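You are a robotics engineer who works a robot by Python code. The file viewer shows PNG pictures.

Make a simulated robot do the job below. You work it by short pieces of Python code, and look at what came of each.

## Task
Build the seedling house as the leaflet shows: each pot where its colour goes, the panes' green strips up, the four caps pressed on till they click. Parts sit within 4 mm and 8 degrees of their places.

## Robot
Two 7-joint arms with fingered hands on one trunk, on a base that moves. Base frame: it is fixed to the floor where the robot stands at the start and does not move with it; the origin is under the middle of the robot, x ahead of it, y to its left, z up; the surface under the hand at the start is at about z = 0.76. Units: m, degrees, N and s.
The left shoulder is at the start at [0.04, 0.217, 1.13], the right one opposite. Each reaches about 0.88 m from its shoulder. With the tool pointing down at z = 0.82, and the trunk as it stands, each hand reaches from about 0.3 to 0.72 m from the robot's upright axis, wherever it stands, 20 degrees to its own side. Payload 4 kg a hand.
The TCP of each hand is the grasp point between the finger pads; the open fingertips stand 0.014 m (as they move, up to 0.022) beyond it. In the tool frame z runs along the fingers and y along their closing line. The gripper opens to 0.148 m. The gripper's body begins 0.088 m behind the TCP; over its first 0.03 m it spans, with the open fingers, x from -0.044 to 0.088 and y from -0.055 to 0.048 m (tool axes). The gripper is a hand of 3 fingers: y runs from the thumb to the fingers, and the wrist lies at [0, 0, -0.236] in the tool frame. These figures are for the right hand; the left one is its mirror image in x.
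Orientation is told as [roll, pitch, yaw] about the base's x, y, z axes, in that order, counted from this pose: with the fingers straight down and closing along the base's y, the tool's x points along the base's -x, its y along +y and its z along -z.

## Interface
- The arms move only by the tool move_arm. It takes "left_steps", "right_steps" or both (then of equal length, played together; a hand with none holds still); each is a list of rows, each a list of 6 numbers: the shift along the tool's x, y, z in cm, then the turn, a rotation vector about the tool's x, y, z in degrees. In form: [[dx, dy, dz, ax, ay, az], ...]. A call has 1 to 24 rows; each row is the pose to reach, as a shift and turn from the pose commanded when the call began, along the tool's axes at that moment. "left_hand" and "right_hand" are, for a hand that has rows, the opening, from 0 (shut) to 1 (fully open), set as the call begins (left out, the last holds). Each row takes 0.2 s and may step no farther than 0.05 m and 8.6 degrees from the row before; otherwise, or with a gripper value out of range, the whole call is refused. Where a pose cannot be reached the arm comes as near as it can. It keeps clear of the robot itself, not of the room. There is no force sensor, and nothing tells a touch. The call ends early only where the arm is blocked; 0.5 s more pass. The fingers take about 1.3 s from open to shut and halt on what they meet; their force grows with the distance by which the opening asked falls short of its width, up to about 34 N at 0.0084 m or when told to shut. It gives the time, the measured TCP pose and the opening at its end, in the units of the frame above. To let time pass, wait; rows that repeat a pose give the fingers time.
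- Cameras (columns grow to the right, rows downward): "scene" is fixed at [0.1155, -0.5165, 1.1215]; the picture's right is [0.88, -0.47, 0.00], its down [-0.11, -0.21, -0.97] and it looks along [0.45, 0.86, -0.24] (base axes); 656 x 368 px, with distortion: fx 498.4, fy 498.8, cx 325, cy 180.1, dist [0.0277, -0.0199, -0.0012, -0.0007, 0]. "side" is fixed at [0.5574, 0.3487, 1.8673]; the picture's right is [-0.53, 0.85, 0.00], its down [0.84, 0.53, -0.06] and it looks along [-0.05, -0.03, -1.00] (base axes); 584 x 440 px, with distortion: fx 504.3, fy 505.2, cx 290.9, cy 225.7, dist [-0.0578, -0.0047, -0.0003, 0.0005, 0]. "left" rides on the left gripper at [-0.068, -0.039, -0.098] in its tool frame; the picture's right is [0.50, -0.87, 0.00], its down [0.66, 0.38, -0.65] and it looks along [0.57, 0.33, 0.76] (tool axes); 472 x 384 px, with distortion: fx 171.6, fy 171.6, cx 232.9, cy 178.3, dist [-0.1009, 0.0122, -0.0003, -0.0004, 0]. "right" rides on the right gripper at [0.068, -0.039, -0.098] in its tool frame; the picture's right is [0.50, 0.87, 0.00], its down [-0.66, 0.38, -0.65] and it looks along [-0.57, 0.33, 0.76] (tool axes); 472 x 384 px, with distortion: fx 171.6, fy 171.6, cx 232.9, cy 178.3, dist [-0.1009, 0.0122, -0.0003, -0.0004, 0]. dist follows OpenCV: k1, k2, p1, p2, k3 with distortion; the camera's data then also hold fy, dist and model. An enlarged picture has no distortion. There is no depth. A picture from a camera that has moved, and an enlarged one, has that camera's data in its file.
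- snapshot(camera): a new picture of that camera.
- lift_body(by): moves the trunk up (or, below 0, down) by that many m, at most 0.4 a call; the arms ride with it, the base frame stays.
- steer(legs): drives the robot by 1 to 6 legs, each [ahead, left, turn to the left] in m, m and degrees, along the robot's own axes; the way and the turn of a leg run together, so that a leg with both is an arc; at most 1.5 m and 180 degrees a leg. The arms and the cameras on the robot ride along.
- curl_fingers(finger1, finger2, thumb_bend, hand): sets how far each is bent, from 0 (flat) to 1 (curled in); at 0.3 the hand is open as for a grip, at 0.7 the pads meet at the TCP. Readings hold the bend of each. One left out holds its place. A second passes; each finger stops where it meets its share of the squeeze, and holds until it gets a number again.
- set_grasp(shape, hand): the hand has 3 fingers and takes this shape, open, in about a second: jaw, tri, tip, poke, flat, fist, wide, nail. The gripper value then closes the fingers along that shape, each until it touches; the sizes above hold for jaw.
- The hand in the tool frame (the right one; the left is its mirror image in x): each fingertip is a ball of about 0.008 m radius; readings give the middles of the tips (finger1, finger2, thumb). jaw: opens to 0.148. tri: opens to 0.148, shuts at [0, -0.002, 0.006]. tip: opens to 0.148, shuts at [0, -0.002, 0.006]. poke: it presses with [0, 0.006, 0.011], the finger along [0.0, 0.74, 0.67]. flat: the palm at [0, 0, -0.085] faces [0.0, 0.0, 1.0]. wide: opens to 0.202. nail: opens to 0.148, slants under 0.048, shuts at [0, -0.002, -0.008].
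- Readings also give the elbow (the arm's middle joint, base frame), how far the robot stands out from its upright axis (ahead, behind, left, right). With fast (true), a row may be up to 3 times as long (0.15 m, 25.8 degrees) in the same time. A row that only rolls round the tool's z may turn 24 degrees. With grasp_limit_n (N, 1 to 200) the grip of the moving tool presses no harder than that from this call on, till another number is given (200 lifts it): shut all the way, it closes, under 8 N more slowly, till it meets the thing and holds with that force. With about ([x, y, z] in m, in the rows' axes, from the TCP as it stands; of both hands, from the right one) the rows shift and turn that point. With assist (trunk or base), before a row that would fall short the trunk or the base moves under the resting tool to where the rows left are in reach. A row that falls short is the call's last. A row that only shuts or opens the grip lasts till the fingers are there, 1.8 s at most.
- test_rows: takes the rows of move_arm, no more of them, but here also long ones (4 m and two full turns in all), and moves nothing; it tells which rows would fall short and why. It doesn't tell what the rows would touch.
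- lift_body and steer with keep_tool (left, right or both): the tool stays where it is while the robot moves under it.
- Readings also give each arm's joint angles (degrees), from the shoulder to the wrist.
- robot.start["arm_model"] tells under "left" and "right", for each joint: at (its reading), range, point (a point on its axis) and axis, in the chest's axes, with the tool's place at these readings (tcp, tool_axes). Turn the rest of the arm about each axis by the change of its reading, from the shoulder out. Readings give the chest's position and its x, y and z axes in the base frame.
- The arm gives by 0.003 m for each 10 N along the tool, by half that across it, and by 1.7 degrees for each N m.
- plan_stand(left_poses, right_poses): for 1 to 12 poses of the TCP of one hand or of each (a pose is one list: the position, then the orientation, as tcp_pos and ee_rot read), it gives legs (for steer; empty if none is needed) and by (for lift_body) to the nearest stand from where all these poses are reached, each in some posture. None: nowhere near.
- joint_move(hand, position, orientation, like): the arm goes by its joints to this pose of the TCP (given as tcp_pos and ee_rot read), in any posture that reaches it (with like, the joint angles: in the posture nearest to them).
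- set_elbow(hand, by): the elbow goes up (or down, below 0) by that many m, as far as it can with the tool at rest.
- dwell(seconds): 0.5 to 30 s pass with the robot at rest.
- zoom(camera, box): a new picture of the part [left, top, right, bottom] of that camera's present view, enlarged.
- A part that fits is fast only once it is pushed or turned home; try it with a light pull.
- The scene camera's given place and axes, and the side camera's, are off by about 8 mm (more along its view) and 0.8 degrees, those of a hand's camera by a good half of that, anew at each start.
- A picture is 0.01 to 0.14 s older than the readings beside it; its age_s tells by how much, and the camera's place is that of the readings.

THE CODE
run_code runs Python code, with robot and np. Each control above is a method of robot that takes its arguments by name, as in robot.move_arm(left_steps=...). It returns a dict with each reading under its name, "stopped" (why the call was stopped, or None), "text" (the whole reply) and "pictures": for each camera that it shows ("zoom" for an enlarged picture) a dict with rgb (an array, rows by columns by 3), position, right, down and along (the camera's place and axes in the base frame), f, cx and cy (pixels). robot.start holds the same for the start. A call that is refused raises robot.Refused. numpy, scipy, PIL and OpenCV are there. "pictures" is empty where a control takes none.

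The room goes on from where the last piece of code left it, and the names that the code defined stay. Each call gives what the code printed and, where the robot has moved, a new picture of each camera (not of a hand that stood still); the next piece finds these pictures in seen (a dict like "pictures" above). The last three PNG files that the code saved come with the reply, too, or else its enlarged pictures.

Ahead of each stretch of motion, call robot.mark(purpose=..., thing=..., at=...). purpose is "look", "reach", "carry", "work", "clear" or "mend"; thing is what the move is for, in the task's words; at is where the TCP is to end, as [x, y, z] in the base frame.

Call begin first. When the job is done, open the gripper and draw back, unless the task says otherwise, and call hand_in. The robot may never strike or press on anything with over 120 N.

Request:
begin()

```text
The code runs in /workdir/runs/start0.
time_s: 0.0
left_tcp_pos: [0.1647, 0.5881, 1.1067]
left_ee_rot: [0.1, -0.2, 0.0]
left_width: 0.1481
left_shape: jaw
left_bend: [0.3, 0.3, 0.3]
left_fingertips: [[-0.0708, 0.0416, 0.006], [0.0708, 0.0412, 0.0055], [0.0002, -0.0819, 0.0061]]
left_joint angles: [115.9, 18.9, 61.2, 108.4, -76.2, -122.9, -3.4]
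left_elbow: [0.3368, 0.3581, 1.2892]
right_tcp_pos: [0.4521, 0.0149, 1.0244]
right_ee_rot: [-0.1, 0.0, -0.2]
right_width: 0.1477
right_shape: jaw
right_bend: [0.3, 0.3, 0.3]
right_fingertips: [[0.0715, 0.0415, 0.0053], [-0.0712, 0.0408, 0.0063], [-0.0001, -0.083, 0.0059]]
right_joint angles: [104.1, 14.0, -84.8, 96.7, -115.2, 118.0, 134.6]
right_elbow: [0.389, -0.2764, 1.2215]
trunk travel left (down, up): [-0.3, 0.206]
robot x, y, heading: [0.0006, -0.0001, -0.1]
stands out: [0.535, 0.276, 0.643, 0.313]
chest position: [0.0048, 0.018, 1.13]
chest axes: [[1.0, -0.0001, -0.0041], [0.0, 0.9999, -0.0158], [0.0041, 0.0158, 0.9999]]
at 0 s; pictures: scene, right, left, side
```

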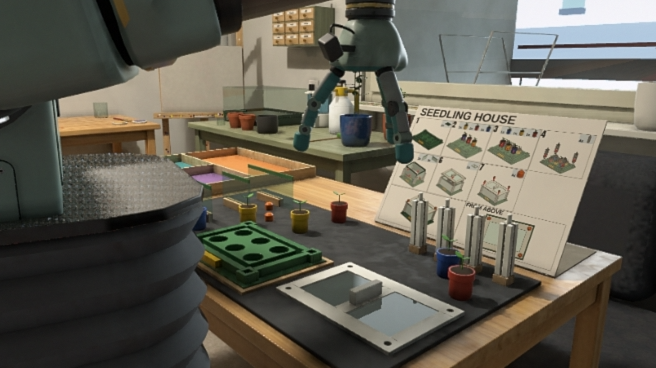

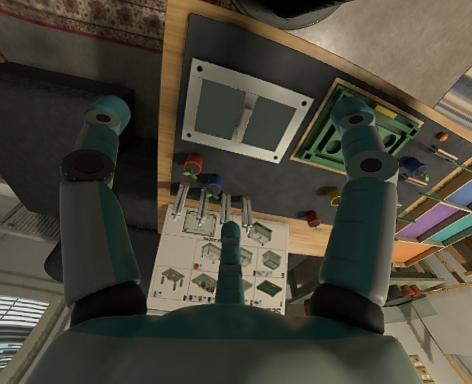

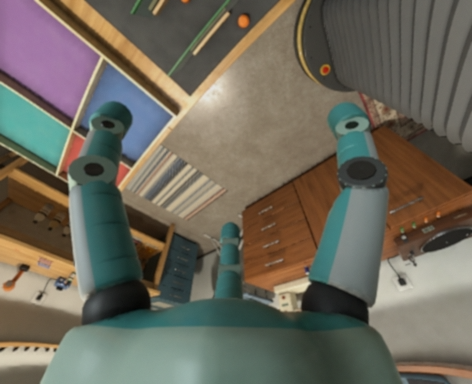

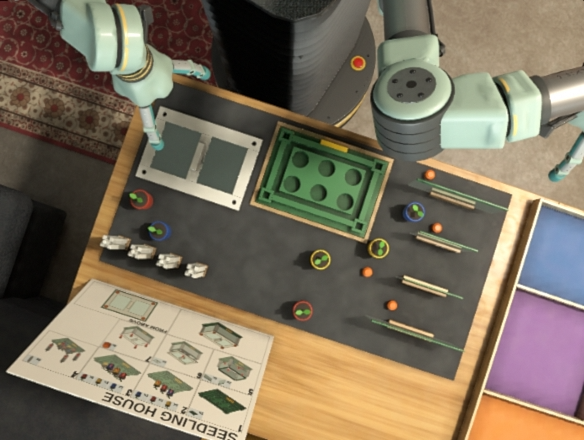

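```python
import json
from PIL import Image
print(robot.start.keys())
print({k:v for k,v in robot.start.items() if k not in ('pictures','text')})
def zm(cam, box, name=None):
    r = robot.zoom(camera=cam, box=box)
    p = r['pictures']['zoom']
    if name: Image.fromarray(p['rgb']).save(name)
    return p
p=zm('scene',[370,95,620,285],'a.png')
print({k:(v if k!='rgb' else v.shape) for k,v in p.items()})
p=zm('side',[0,270,280,440],'b.png')
```

```text
dict_keys(['stopped', 'text', 'time_s', 'left_tcp_pos', 'left_ee_rot', 'left_width', 'left_shape', 'left_bend', 'left_fingertips', 'left_joint angles', 'left_elbow', 'right_tcp_pos', 'right_ee_rot', 'right_width', 'right_shape', 'right_bend', 'right_fingertips', 'right_joint angles', 'right_elbow', 'trunk travel left (down, up)', 'robot x, y, heading', 'stands out', 'chest position', 'chest axes', 'pictures', 'arm_model'])
{'stopped': None, 'time_s': 0.0, 'left_tcp_pos': [0.1647, 0.5881, 1.1067], 'left_ee_rot': [0.1, -0.2, 0.0], 'left_width': 0.1481, 'left_shape': 'jaw', 'left_bend': [0.3, 0.3, 0.3], 'left_fingertips': [[-0.0708, 0.0416, 0.006], [0.0708, 0.0412, 0.0055], [0.0002, -0.0819, 0.0061]], 'left_joint angles': [115.9, 18.9, 61.2, 108.4, -76.2, -122.9, -3.4], 'left_elbow': [0.3368, 0.3581, 1.2892], 'right_tcp_pos': [0.4521, 0.0149, 1.0244], 'right_ee_rot': [-0.1, 0.0, -0.2], 'right_width': 0.1477, 'right_shape': 'jaw', 'right_bend': [0.3, 0.3, 0.3], 'right_fingertips': [[0.0715, 0.0415, 0.0053], [-0.0712, 0.0408, 0.0063], [-0.0001, -0.083, 0.0059]], 'right_joint angles': [104.1, 14.0, -84.8, 96.7, -115.2, 118.0, 134.6], 'right_elbow': [0.389, -0.2764, 1.2215], 'trunk travel left (down, up)': [-0.3, 0.206], 'robot x, y, heading': [0.0006, -0.0001, -0.1], 'stands out': [0.535, 0.276, 0.643, 0.313], 'chest position':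 [0.0048, 0.018, 1.13], 'chest axes': [[1.0, -0.0001, -0.0041], [0.0, 0.9999, -0.0158], [0.0041, 0.0158, 0.9999]], 'arm_model': {'left': {'at': [115.94, 18.94, 61.23, 108.36, -76.22, -122.87, -3.43], 'range': [[-66.0, 170.0], [-23.0, 147.0], [-147.0, 147.0], [2.0, 144.0], [-164.0, 164.0], [-164.0, 164.0], [-172.0, 172.0]], 'point': [[0.0353, 0.1285, 0.0011], [0.0353, 0.1987, 0.0023], [0.1283, 0.2335, 0.0485], [0.3313, 0.3395, 0.1661], [0.2879, 0.417, 0.1963], [0.1535, 0.5459, 0.2284], [0.1542, 0.5476, 0.1735]], 'axis': [[0.0001, -0.9999, -0.0158], [-0.4411, -0.0143, 0.8974], [-0.8489, -0.3179, -0.4223], [-0.2464, -0.4687, 0.8483], [0.7112, -0.682, -0.1702], [0.8586, 0.0343, 0.5115], [-0.0116, -0.0316, 0.9994]], 'slides': [False, False, False, False, False, False, False], 'tcp': [0.1563, 0.5533, -0.0071], 'tool_axes': [[-0.9999, 0.0019, -0.0116], [0.0015, 0.9995, 0.0317], [0.0116, 0.0316, -0.9994]]}, 'right': {'at': [104.14, 14.01, -84.83, 96.69, -115.18, 118.02, 134.55], 'range': [[-66.0, 170.0], [-23.0, 147.0], [-147.0, 147.0], [2.0, 144.0], [-164.0, 164.0], [-164.0, 164.0], [-172.0, 172.0]], 'point': [[0.0353, -0.1643, -0.0035], [0.0353, -0.2344, -0.0046], [0.1383, -0.2613, 0.0214], [0.385, -0.2952, 0.0868], [0.4227, -0.2115, 0.1064], [0.4416, -0.0253, 0.1316], [0.442, -0.0236, 0.0767]], 'axis': [[0.0001, -0.9999, -0.0158], [0.2482, 0.0154, -0.9686], [0.9399, -0.2458, 0.237], [-0.2684, -0.1027, 0.9578], [0.1001, 0.9859, 0.1338], [-0.6018, 0.6342, -0.4853], [0.0078, 0.0312, -0.9995]], 'slides': [False, False, False, False, False, False, False], 'tcp': [0.4434, -0.0179, -0.1039], 'tool_axes': [[-1.0, 0.003, -0.0077], [0.0028, 0.9995, 0.0313], [0.0078, 0.0312, -0.9995]]}}}
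{'position': array([ 0.1155, -0.5165,  1.1215]), 'right': array([ 0.8834, -0.4686,  0.    ]), 'down': array([-0.1129, -0.2128, -0.9705]), 'along': array([ 0.4548,  0.8574, -0.2409]), 'f': 980.4, 'cx': 3.3, 'cy': 166.9, 'age_s': 0.097, 'rgb': (373, 656, 3)}
at 0 s; pictures: a.png, b.png
```

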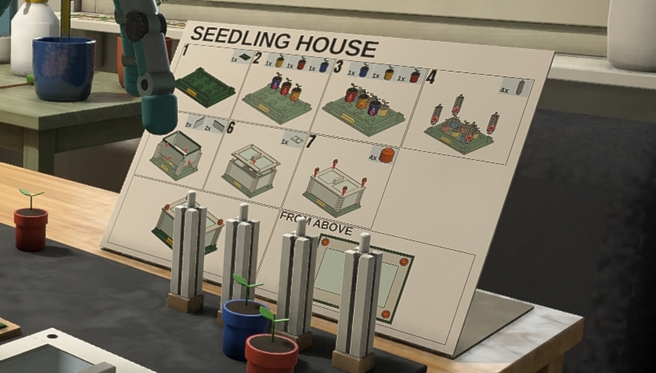

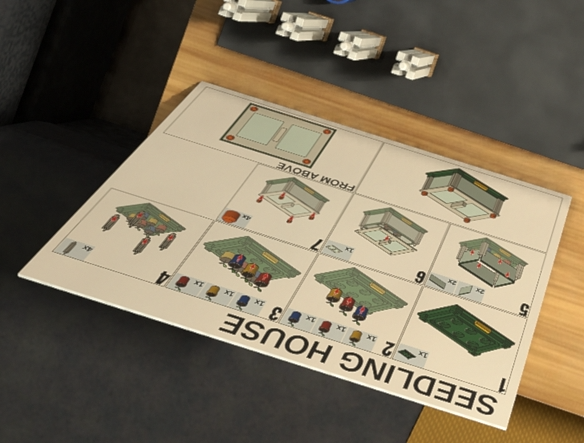

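```python
p=zm('scene',[410,112,500,172],'a.png')
p=zm('scene',[475,118,565,178],'b.png')
p=zm('scene',[395,150,485,210],'c.png')
```

```text
at 0 s; pictures: a.png, b.png, c.png
```

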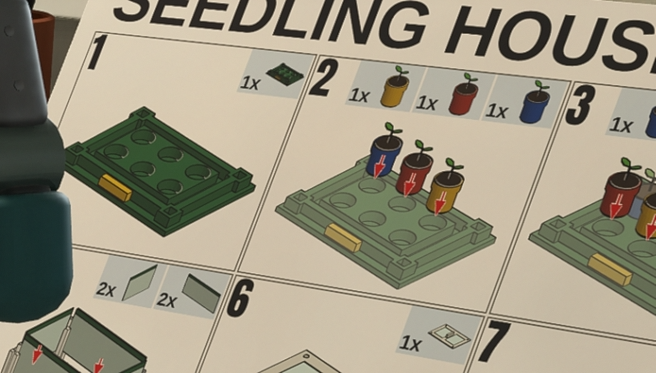

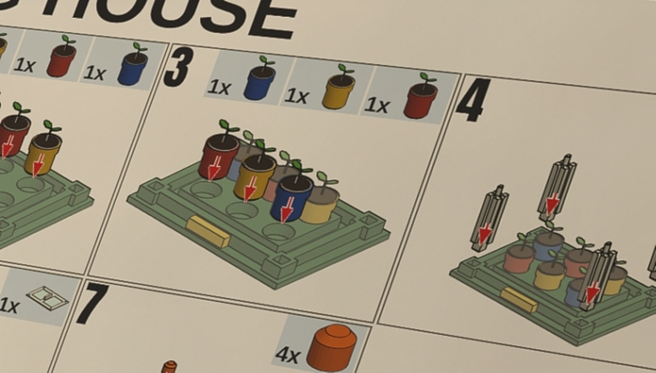

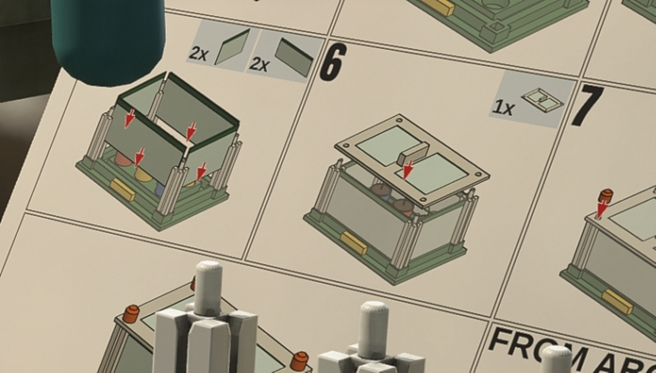

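```python
def zr(cam,box,name):
    p=zm(cam,box); Image.fromarray(p['rgb'][::-1,::-1]).save(name); return p
p=zr('side',[135,360,210,425],'a.png')
p=zr('side',[80,345,155,410],'b.png')
p=zr('side',[190,345,265,425],'c.png')
```

```text
at 0 s; pictures: a.png, b.png, c.png
```

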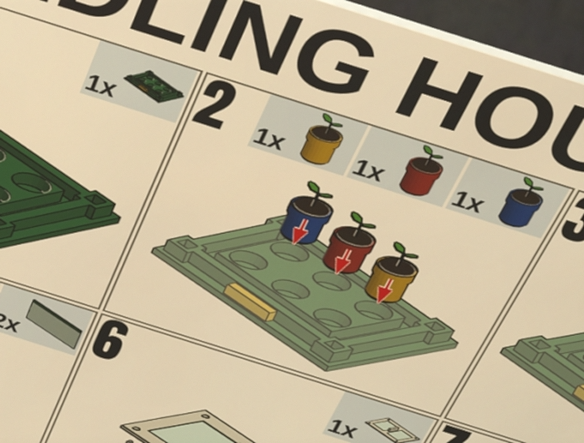

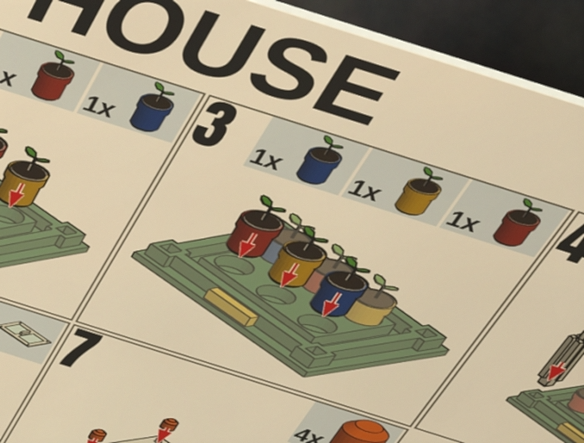

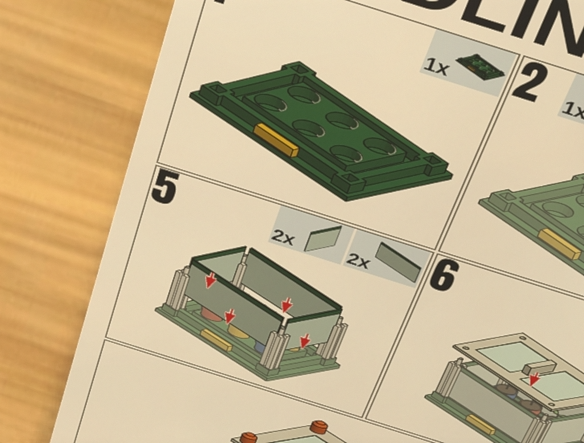

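```python
p=zm('side',[240,110,410,250],'a.png')
p=zm('side',[350,160,530,370],'b.png')
p=zm('side',[85,95,275,295],'c.png')
```

```text
at 0 s; pictures: a.png, b.png, c.png
```

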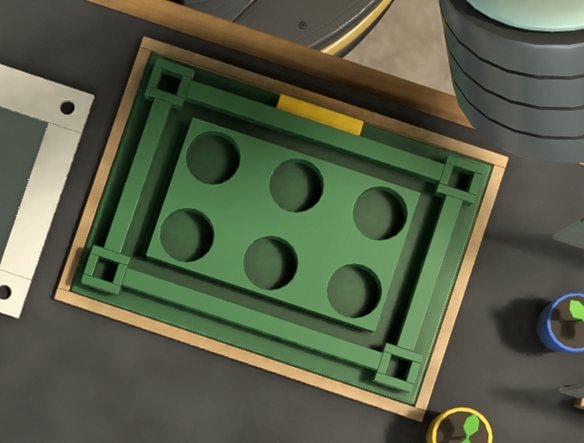

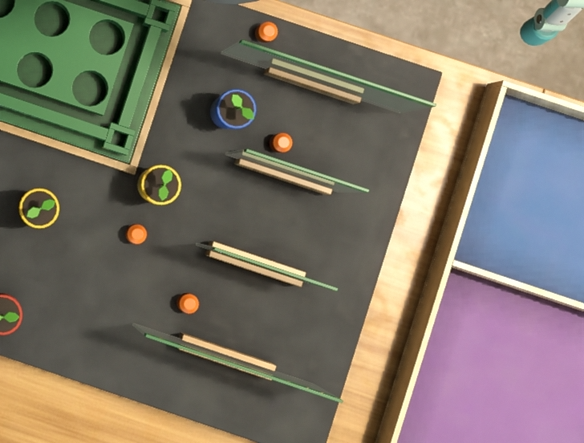

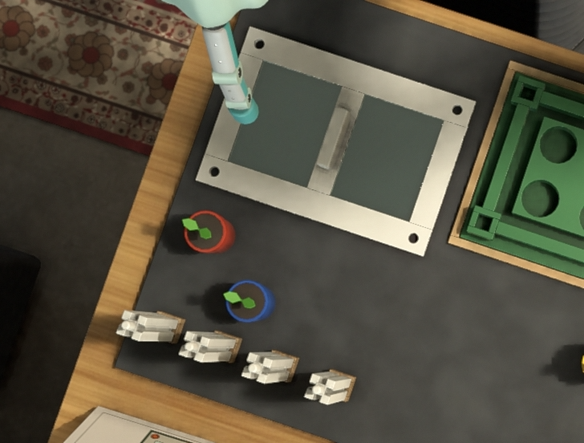

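```python
p=zm('scene',[180,150,360,300],'a.png')
p=zm('scene',[395,185,535,305],'b.png')
p=zm('scene',[270,250,480,365],'c.png')
```

```text
at 0 s; pictures: a.png, b.png, c.png
```

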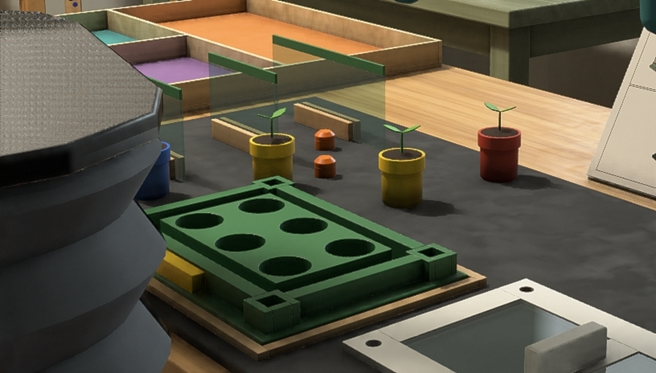

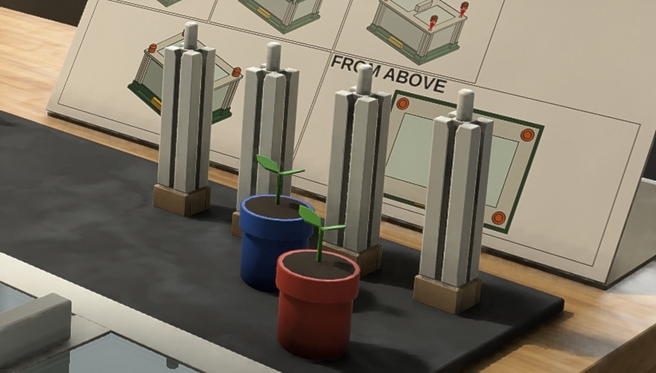

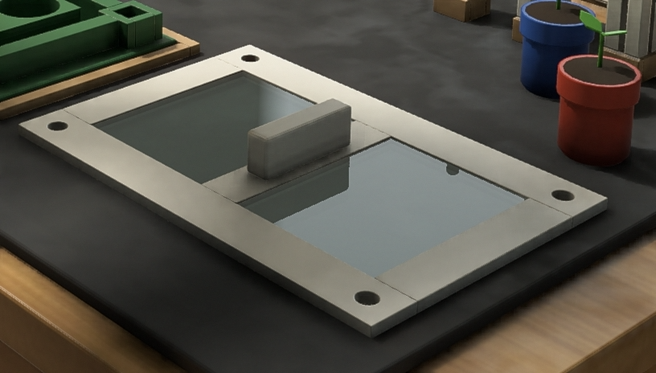

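```python
p=zm('side',[95,225,215,290],'a.png')
p=zm('scene',[400,190,470,265],'b.png')
p=zm('scene',[225,235,335,297],'c.png')
```

```text
at 0 s; pictures: a.png, b.png, c.png
```

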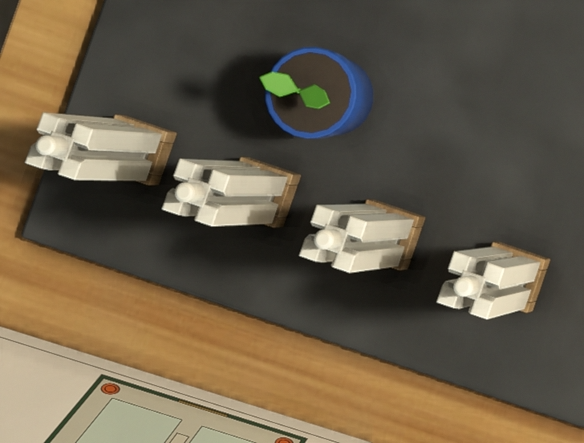

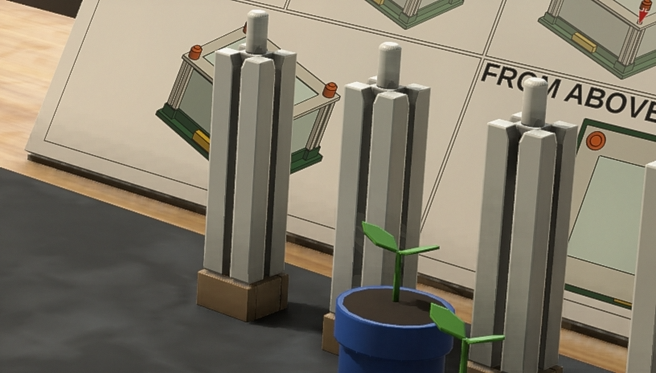

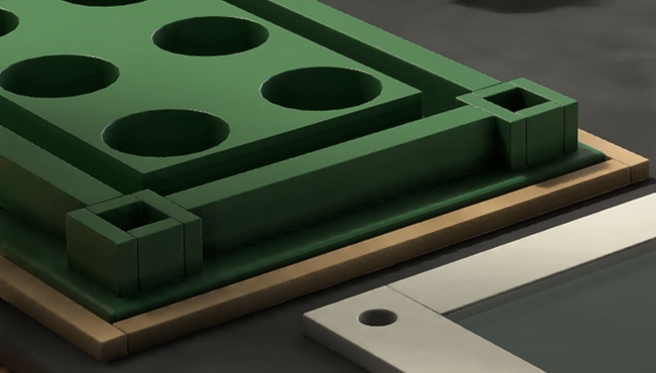

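```python
p=zm('scene',[195,160,305,230],'a.png')
p=zm('right',[150,140,290,250],'b.png')
p=zm('left',[110,0,290,110],'c.png')
```

```text
at 0 s; pictures: a.png, b.png, c.png
```

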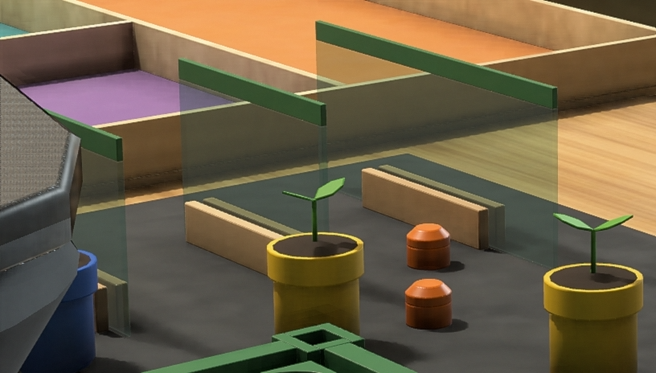

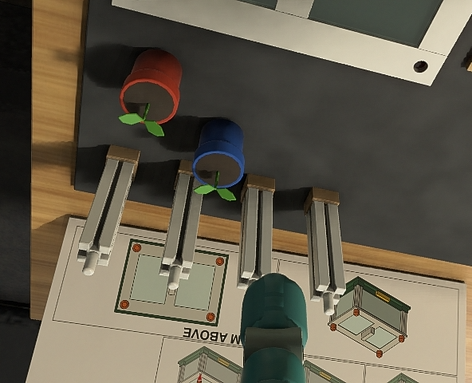

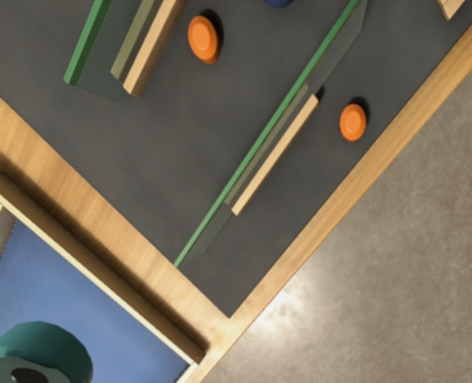

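```python
import time, cv2, pickle
from scipy.spatial.transform import Rotation as Rot
from scipy.optimize import least_squares
np.set_printoptions(precision=4, suppress=True, linewidth=160)
for k,p in robot.start['pictures'].items(): print(k,{a:(b if a!='rgb' else b.shape) for a,b in p.items()})
t=time.time()
for cam,box in [('side',[240,110,337,183]),('side',[0,0,97,73]),('scene',[200,200,309,261]),('right',[200,150,279,214]),('right',[0,0,79,64]),('right',[200,20,279,84])]:
    p=zm(cam,box); print(cam,box,{a:(b if a!='rgb' else b.shape) for a,b in p.items()})
print(time.time()-t)
```

```text
scene {'position': array([ 0.1155, -0.5165,  1.1215]), 'right': array([ 0.8834, -0.4686,  0.    ]), 'down': array([-0.1129, -0.2128, -0.9705]), 'along': array([ 0.4548,  0.8574, -0.2409]), 'f': 498.4, 'cx': 325.0, 'cy': 180.1, 'fy': 498.8, 'dist': array([ 0.0277, -0.0199, -0.0012, -0.0007,  0.    ]), 'model': 'radial', 'age_s': 0.097, 'rgb': (368, 656, 3)}
right {'position': array([ 0.3843, -0.0254,  1.1215]), 'right': array([-0.4968,  0.8678, -0.0001]), 'down': array([0.6572, 0.3764, 0.6531]), 'along': array([ 0.5668,  0.3244, -0.7573]), 'f': 171.6, 'cx': 232.9, 'cy': 178.3, 'fy': 171.6, 'dist': array([-0.1009,  0.0122, -0.0003, -0.0004,  0.    ]), 'model': 'radial', 'age_s': 0.05, 'rgb': (384, 472, 3)}
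left {'position': array([0.2333, 0.5494, 1.2049]), 'right': array([-0.5011, -0.8654, -0.0011]), 'down': array([-0.6571,  0.3797,  0.6512]), 'along': array([-0.5631,  0.327 , -0.7589]), 'f': 171.6, 'cx': 232.9, 'cy': 178.3, 'fy': 171.6, 'dist': array([-0.1009,  0.0122, -0.0003, -0.0004,  0.    ]), 'model': 'radial', 'age_s': 0.035, 'rgb': (384, 472, 3)}
side {'position': array([0.5574, 0.3487, 1.8673]), 'right': array([-0.5327,  0.8463,  0.    ]), 'down': array([ 0.8448,  0.5318, -0.0582]), 'along': array([-0.0493, -0.031 , -0.9983]), 'f': 504.3, 'cx': 290.9, 'cy': 225.7, 'fy': 505.2, 'dist': array([-0.0578, -0.0047, -0.0003,  0.0005,  0.    ]), 'model': 'radial', 'age_s': 0.074, 'rgb': (440, 584, 3)}
side [240, 110, 337, 183] {'position': array([0.5574, 0.3487, 1.8673]), 'right': array([-0.5327,  0.8463,  0.    ]), 'down': array([ 0.8448,  0.5318, -0.0582]), 'along': array([-0.0493, -0.031 , -0.9983]), 'f': 3025.0, 'cx': 306.3, 'cy': 696.9, 'age_s': 0.074, 'rgb': (443, 584, 3)}
side [0, 0, 97, 73] {'position': array([0.5574, 0.3487, 1.8673]), 'right': array([-0.5327,  0.8463,  0.    ]), 'down': array([ 0.8448,  0.5318, -0.0582]), 'along': array([-0.0493, -0.031 , -0.9983]), 'f': 2812.7, 'cx': 1681.7, 'cy': 1299.8, 'age_s': 0.074, 'rgb': (443, 584, 3)}
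scene [200, 200, 309, 261] {'position': array([ 0.1155, -0.5165,  1.1215]), 'right': array([ 0.8834, -0.4686,  0.    ]), 'down': array([-0.1129, -0.2128, -0.9705]), 'along': array([ 0.4548,  0.8574, -0.2409]), 'f': 3007.2, 'cx': 752.5, 'cy': -117.6, 'age_s': 0.097, 'rgb': (373, 656, 3)}
right [200, 150, 279, 214] {'position': array([ 0.3843, -0.0254,  1.1215]), 'right': array([-0.4968,  0.8678, -0.0001]), 'down': array([0.6572, 0.3764, 0.6531]), 'along': array([ 0.5668,  0.3244, -0.7573]), 'f': 1015.0, 'cx': 196.0, 'cy': 168.8, 'age_s': 0.05, 'rgb': (383, 472, 3)}
right [0, 0, 79, 64] {'position': array([ 0.3843, -0.0254,  1.1215]), 'right': array([-0.4968,  0.8678, -0.0001]), 'down': array([0.6572, 0.3764, 0.6531]), 'along': array([ 0.5668,  0.3244, -0.7573]), 'f': 698.8, 'cx': 1193.3, 'cy': 914.9, 'age_s': 0.05, 'rgb': (383, 472, 3)}
right [200, 20, 279, 84] {'position': array([ 0.3843, -0.0254,  1.1215]), 'right': array([-0.4968,  0.8678, -0.0001]), 'down': array([0.6572, 0.3764, 0.6531]), 'along': array([ 0.5668,  0.3244, -0.7573]), 'f': 839.2, 'cx': 199.1, 'cy': 858.2, 'age_s': 0.05, 'rgb': (383, 472, 3)}
1.9201080799102783
at 0 s; pictures: 025_zoom.png, 026_zoom.png, 027_zoom.png
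```

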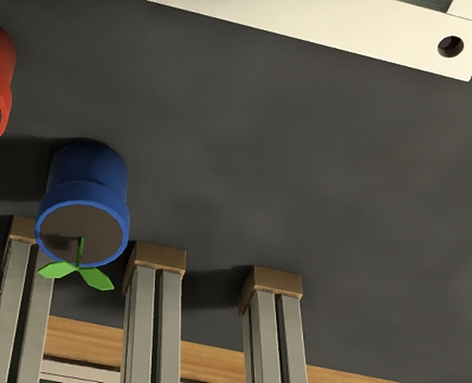

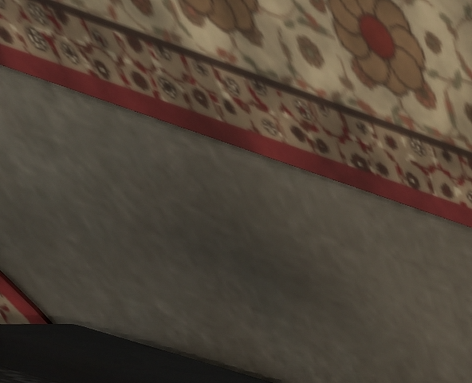

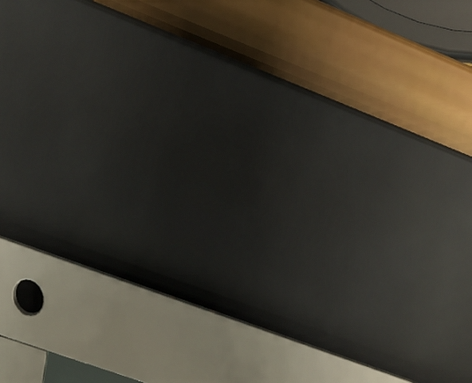

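```python
INTR={k:dict(f=p['f'],fy=p['fy'],cx=p['cx'],cy=p['cy'],dist=np.array(p['dist']),shape=p['rgb'].shape[:2]) for k,p in robot.start['pictures'].items()}
def Kmat(cam):
    i=INTR[cam]; return np.array([[i['f'],0,i['cx']],[0,i['fy'],i['cy']],[0,0,1.]])
def undist(cam,uv):
    uv=np.asarray(uv,float).reshape(-1,1,2)
    return cv2.undistortPointsIter(uv,Kmat(cam),INTR[cam]['dist'],None,None,(3,50,1e-9)).reshape(-1,2)
def distort(cam,xy):
    xy=np.asarray(xy,float).reshape(-1,2)
    return cv2.projectPoints(np.c_[xy,np.ones(len(xy))],np.zeros(3),np.zeros(3),Kmat(cam),INTR[cam]['dist'])[0].reshape(-1,2)
def orth(R):
    u,s,vt=np.linalg.svd(R); return u@vt
R0=np.diag([-1.,1,-1])
def rpy2R(rpy): return Rot.from_euler('xyz',rpy,degrees=True).as_matrix()@R0
def R2rpy(R): return Rot.from_matrix(R@R0.T).as_euler('xyz',degrees=True)
class View: pass
VIEWS={}
state=dict(robot.start)
def mosaic(cam,box=None,name=None,mag=6.0,F=None):
    H,W=INTR[cam]['shape']
    if box is None: box=[0,0,W,H]
    box=[max(0,box[0]),max(0,box[1]),min(W,box[2]),min(H,box[3])]
    tw,th=W/mag,H/mag
    nx=max(1,int(np.ceil((box[2]-box[0]-tw)/(tw*0.92)))+1); ny=max(1,int(np.ceil((box[3]-box[1]-th)/(th*0.92)))+1)
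    xs=np.linspace(box[0],box[2]-tw,nx) if nx>1 else [np.clip((box[0]+box[2]-tw)/2,0,W-tw)]
    ys=np.linspace(box[1],box[3]-th,ny) if ny>1 else [np.clip((box[1]+box[3]-th)/2,0,H-th)]
    tiles=[robot.zoom(camera=cam,box=[float(x),float(y),float(min(W,x+tw)),float(min(H,y+th))])['pictures']['zoom'] for y in ys for x in xs]
    if F is None: F=INTR[cam]['f']*mag
    ext=np.array([[-t['cx']/t['f'],-t['cy']/t['f'],(t['rgb'].shape[1]-1-t['cx'])/t['f'],(t['rgb'].shape[0]-1-t['cy'])/t['f']] for t in tiles])
    x0,y0=ext[:,0].min(),ext[:,1].min(); x1,y1=ext[:,2].max(),ext[:,3].max()
    w,h=int((x1-x0)*F)+1,int((y1-y0)*F)+1
    acc=np.zeros((h,w,3),np.float32); wt=np.zeros((h,w),np.float32)
    cx,cy=-x0*F,-y0*F
    for t in tiles:
        s=F/t['f']; hh,ww=t['rgb'].shape[:2]
        ox,oy=cx-s*t['cx'],cy-s*t['cy']
        a,b=max(0,int(ox)-1),max(0,int(oy)-1); c,d=min(w,int(ox+s*ww)+2),min(h,int(oy+s*hh)+2)
        M=np.array([[s,0,ox-a],[0,s,oy-b]])
        m=np.minimum(np.minimum(np.arange(ww),np.arange(ww)[::-1])[None,:],np.minimum(np.arange(hh),np.arange(hh)[::-1])[:,None]).astype(np.float32)
        m=np.clip(m-1,0,25)
        mm=cv2.warpAffine(m,M,(c-a,d-b))
        im=cv2.warpAffine(t['rgb'].astype(np.float32),M,(c-a,d-b),flags=cv2.INTER_CUBIC,borderMode=cv2.BORDER_REPLICATE)
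        acc[b:d,a:c]+=im*mm[...,None]; wt[b:d,a:c]+=mm
    v=View(); v.cam=cam; v.img=np.clip(acc/np.maximum(wt,1e-6)[...,None],0,255).astype(np.uint8); v.f=F; v.cx=cx; v.cy=cy
    t=tiles[0]; v.p0=np.array(t['position']); v.R0=orth(np.c_[t['right'],t['down'],t['along']]); v.name=name
    if cam in('left','right'):
        v.tp=np.array(state[cam+'_tcp_pos']); v.tR=rpy2R(state[cam+'_ee_rot']); v.tips=np.array(state[cam+'_fingertips'])
    if name: VIEWS[name]=v
    return v
t=time.time()
vs=mosaic('side',[60,60,560,420],'side0'); vc=mosaic('scene',[160,130,640,368],'scene0'); vr=mosaic('right',[40,0,472,290],'right0'); vl=mosaic('left',[40,0,420,290],'left0')
print(time.time()-t,[v.img.shape for v in (vs,vc,vr,vl)])
for v,n in ((vs,'a'),(vr,'b'),(vl,'c')):
    im=Image.fromarray(v.img); im.thumbnail((1400,1400)); im.save(n+'.png')
for v in (vr,vl):
    print(v.tR.T@(v.p0-v.tp)); print(v.tR.T@v.R0)
```

```text
44.012980461120605 [(2218, 3077, 3), (1429, 2864, 3), (2239, 3281, 3), (2176, 2894, 3)]
[ 0.0677 -0.0407 -0.097 ]
[[ 0.4999 -0.6559 -0.5657]
 [ 0.8661  0.3775  0.3277]
 [-0.0014 -0.6537  0.7567]]
[-0.0689 -0.0385 -0.098 ]
[[ 0.5011  0.6548  0.5658]
 [-0.8654  0.3808  0.3257]
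 [-0.0022 -0.6528  0.7575]]
at 0 s; pictures: a.png, b.png, c.png
```

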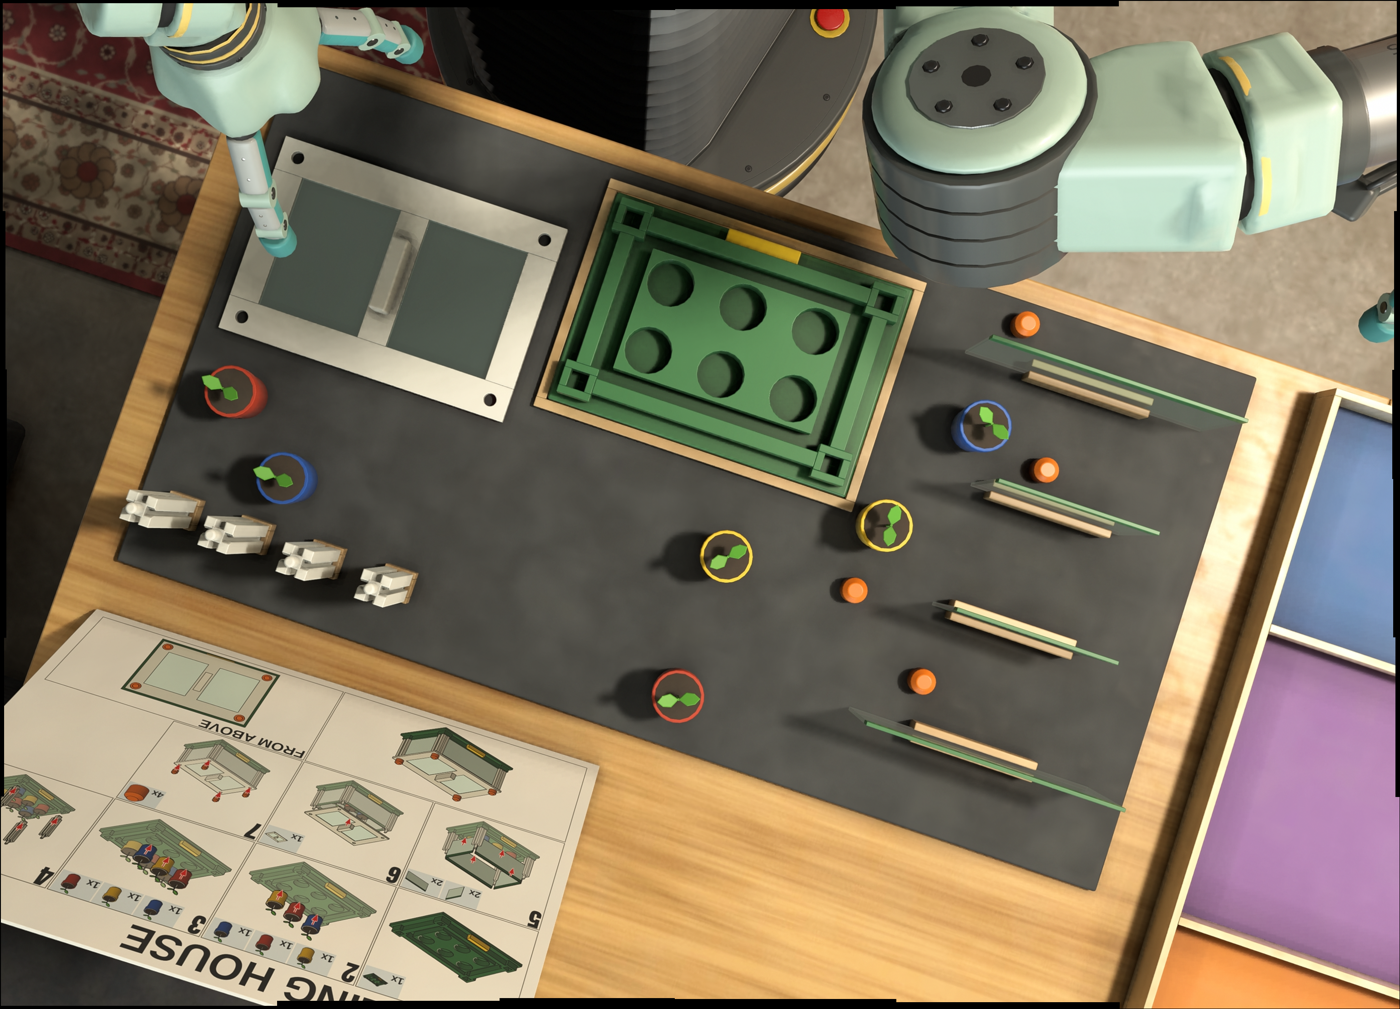

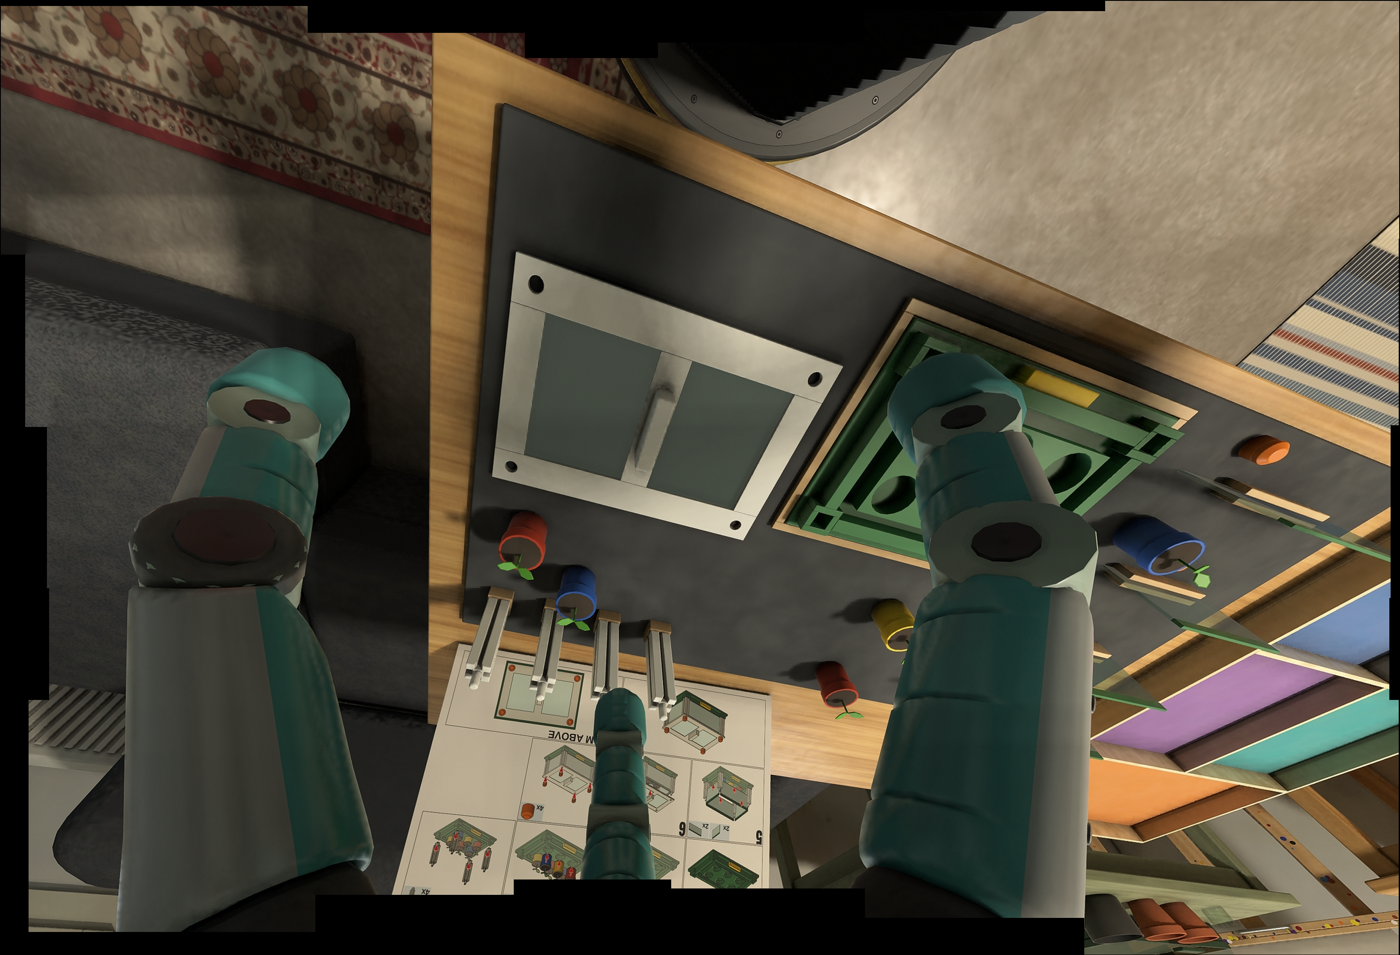

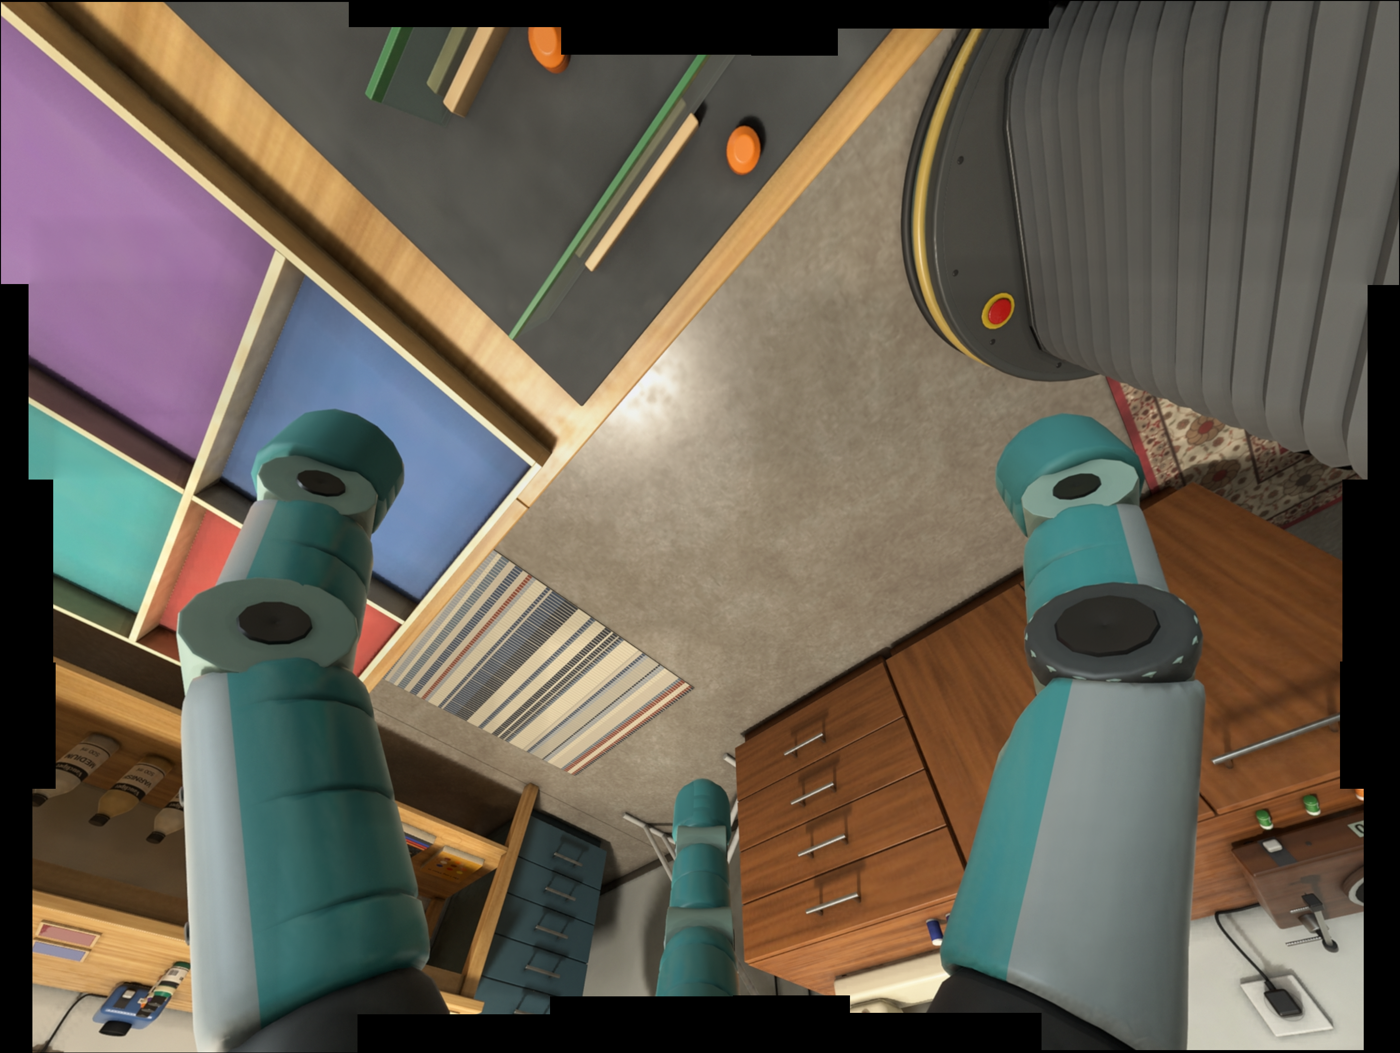

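```python
from PIL import ImageDraw
def crop(v,box,name,scale=None,grid=100,draw=None,gamma=1.0):
    x0,y0,x1,y1=[int(round(b)) for b in box]
    if scale is None: scale=min(1300/(x1-x0),1000/(y1-y0))
    M=np.array([[scale,0,-x0*scale],[0,scale,-y0*scale]])
    im=cv2.warpAffine(v.img,M,(int((x1-x0)*scale),int((y1-y0)*scale)),flags=cv2.INTER_CUBIC)
    if gamma!=1: im=(255*(im/255.)**gamma).astype(np.uint8)
    im=np.ascontiguousarray(im)
    if grid:
        for x in range((x0//grid+1)*grid,x1,grid):
            cv2.line(im,(int((x-x0)*scale),0),(int((x-x0)*scale),10),(255,255,0),1); cv2.putText(im,str(x),(int((x-x0)*scale)+2,22),0,0.4,(255,255,0),1)
        for y in range((y0//grid+1)*grid,y1,grid):
            cv2.line(im,(0,int((y-y0)*scale)),(10,int((y-y0)*scale)),(255,255,0),1); cv2.putText(im,str(y),(12,int((y-y0)*scale)+4),0,0.4,(255,255,0),1)
    if draw:
        for pts,col in draw:
            pts=(np.asarray(pts,float).reshape(-1,2)-[x0,y0])*scale
            for q in pts:
                if np.all(np.abs(q)<1e4): cv2.circle(im,(int(q[0]*16),int(q[1]*16)),14,col,-1,cv2.LINE_AA,4)
    if name: Image.fromarray(im).save(name)
    return im
crop(vc,[100,100,1400,1100],'a.png',scale=1)
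crop(vc,[1300,300,2400,1429],'b.png',scale=1)
crop(vc,[600,700,1900,1429],'c.png',scale=1)
```

```text
Traceback (most recent call last):
  File "code10", line 22, in <module>
    crop(vc,[100,100,1400,1100],'a.png',scale=1)
    ~~~~^^^^^^^^^^^^^^^^^^^^^^^^^^^^^^^^^^^^^^^^
  File "code10", line 7, in crop
    im=cv2.warpAffine(v.img,M,(int((x1-x0)*scale),int((y1-y0)*scale)),flags=cv2.INTER_CUBIC)
cv2.error: OpenCV(4.12.0) /io/opencv/modules/imgproc/src/imgwarp.cpp:2729: error: (-215:Assertion failed) (M0.type() == CV_32F || M0.type() == CV_64F) && M0.rows == 2 && M0.cols == 3 in function 'warpAffine'
at 0 s; pictures: none, as the robot has not moved
```

```python
def crop(v,box,name,scale=None,grid=100,draw=None,gamma=1.0):
    x0,y0,x1,y1=[int(round(b)) for b in box]
    if scale is None: scale=min(1300/(x1-x0),1000/(y1-y0))
    M=np.array([[scale,0,-x0*scale],[0,scale,-y0*scale]],float)
    im=cv2.warpAffine(v.img,M,(int((x1-x0)*scale),int((y1-y0)*scale)),flags=cv2.INTER_CUBIC)
    if gamma!=1: im=(255*(im/255.)**gamma).astype(np.uint8)
    im=np.ascontiguousarray(im)
    if grid:
        for x in range((x0//grid+1)*grid,x1,grid):
            cv2.line(im,(int((x-x0)*scale),0),(int((x-x0)*scale),10),(255,255,0),1); cv2.putText(im,str(x),(int((x-x0)*scale)+2,22),0,0.4,(255,255,0),1)
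        for y in range((y0//grid+1)*grid,y1,grid):
            cv2.line(im,(0,int((y-y0)*scale)),(10,int((y-y0)*scale)),(255,255,0),1); cv2.putText(im,str(y),(12,int((y-y0)*scale)+4),0,0.4,(255,255,0),1)
    if draw:
        for pts,col in draw:
            pts=(np.asarray(pts,float).reshape(-1,2)-[x0,y0])*scale
            for q in pts:
                if np.all(np.abs(q)<1e4): cv2.circle(im,(int(q[0]*16),int(q[1]*16)),14,col,-1,cv2.LINE_AA,4)
    if name: Image.fromarray(im).save(name)
    return im
crop(vc,[100,100,1400,1100],'a.png',scale=1,gamma=0.75)
crop(vc,[1300,300,2400,1300],'b.png',scale=1,gamma=0.75)
crop(vc,[600,700,1900,1429],'c.png',scale=1,gamma=0.75)
```

```text
at 0 s; pictures: a.png, b.png, c.png
```

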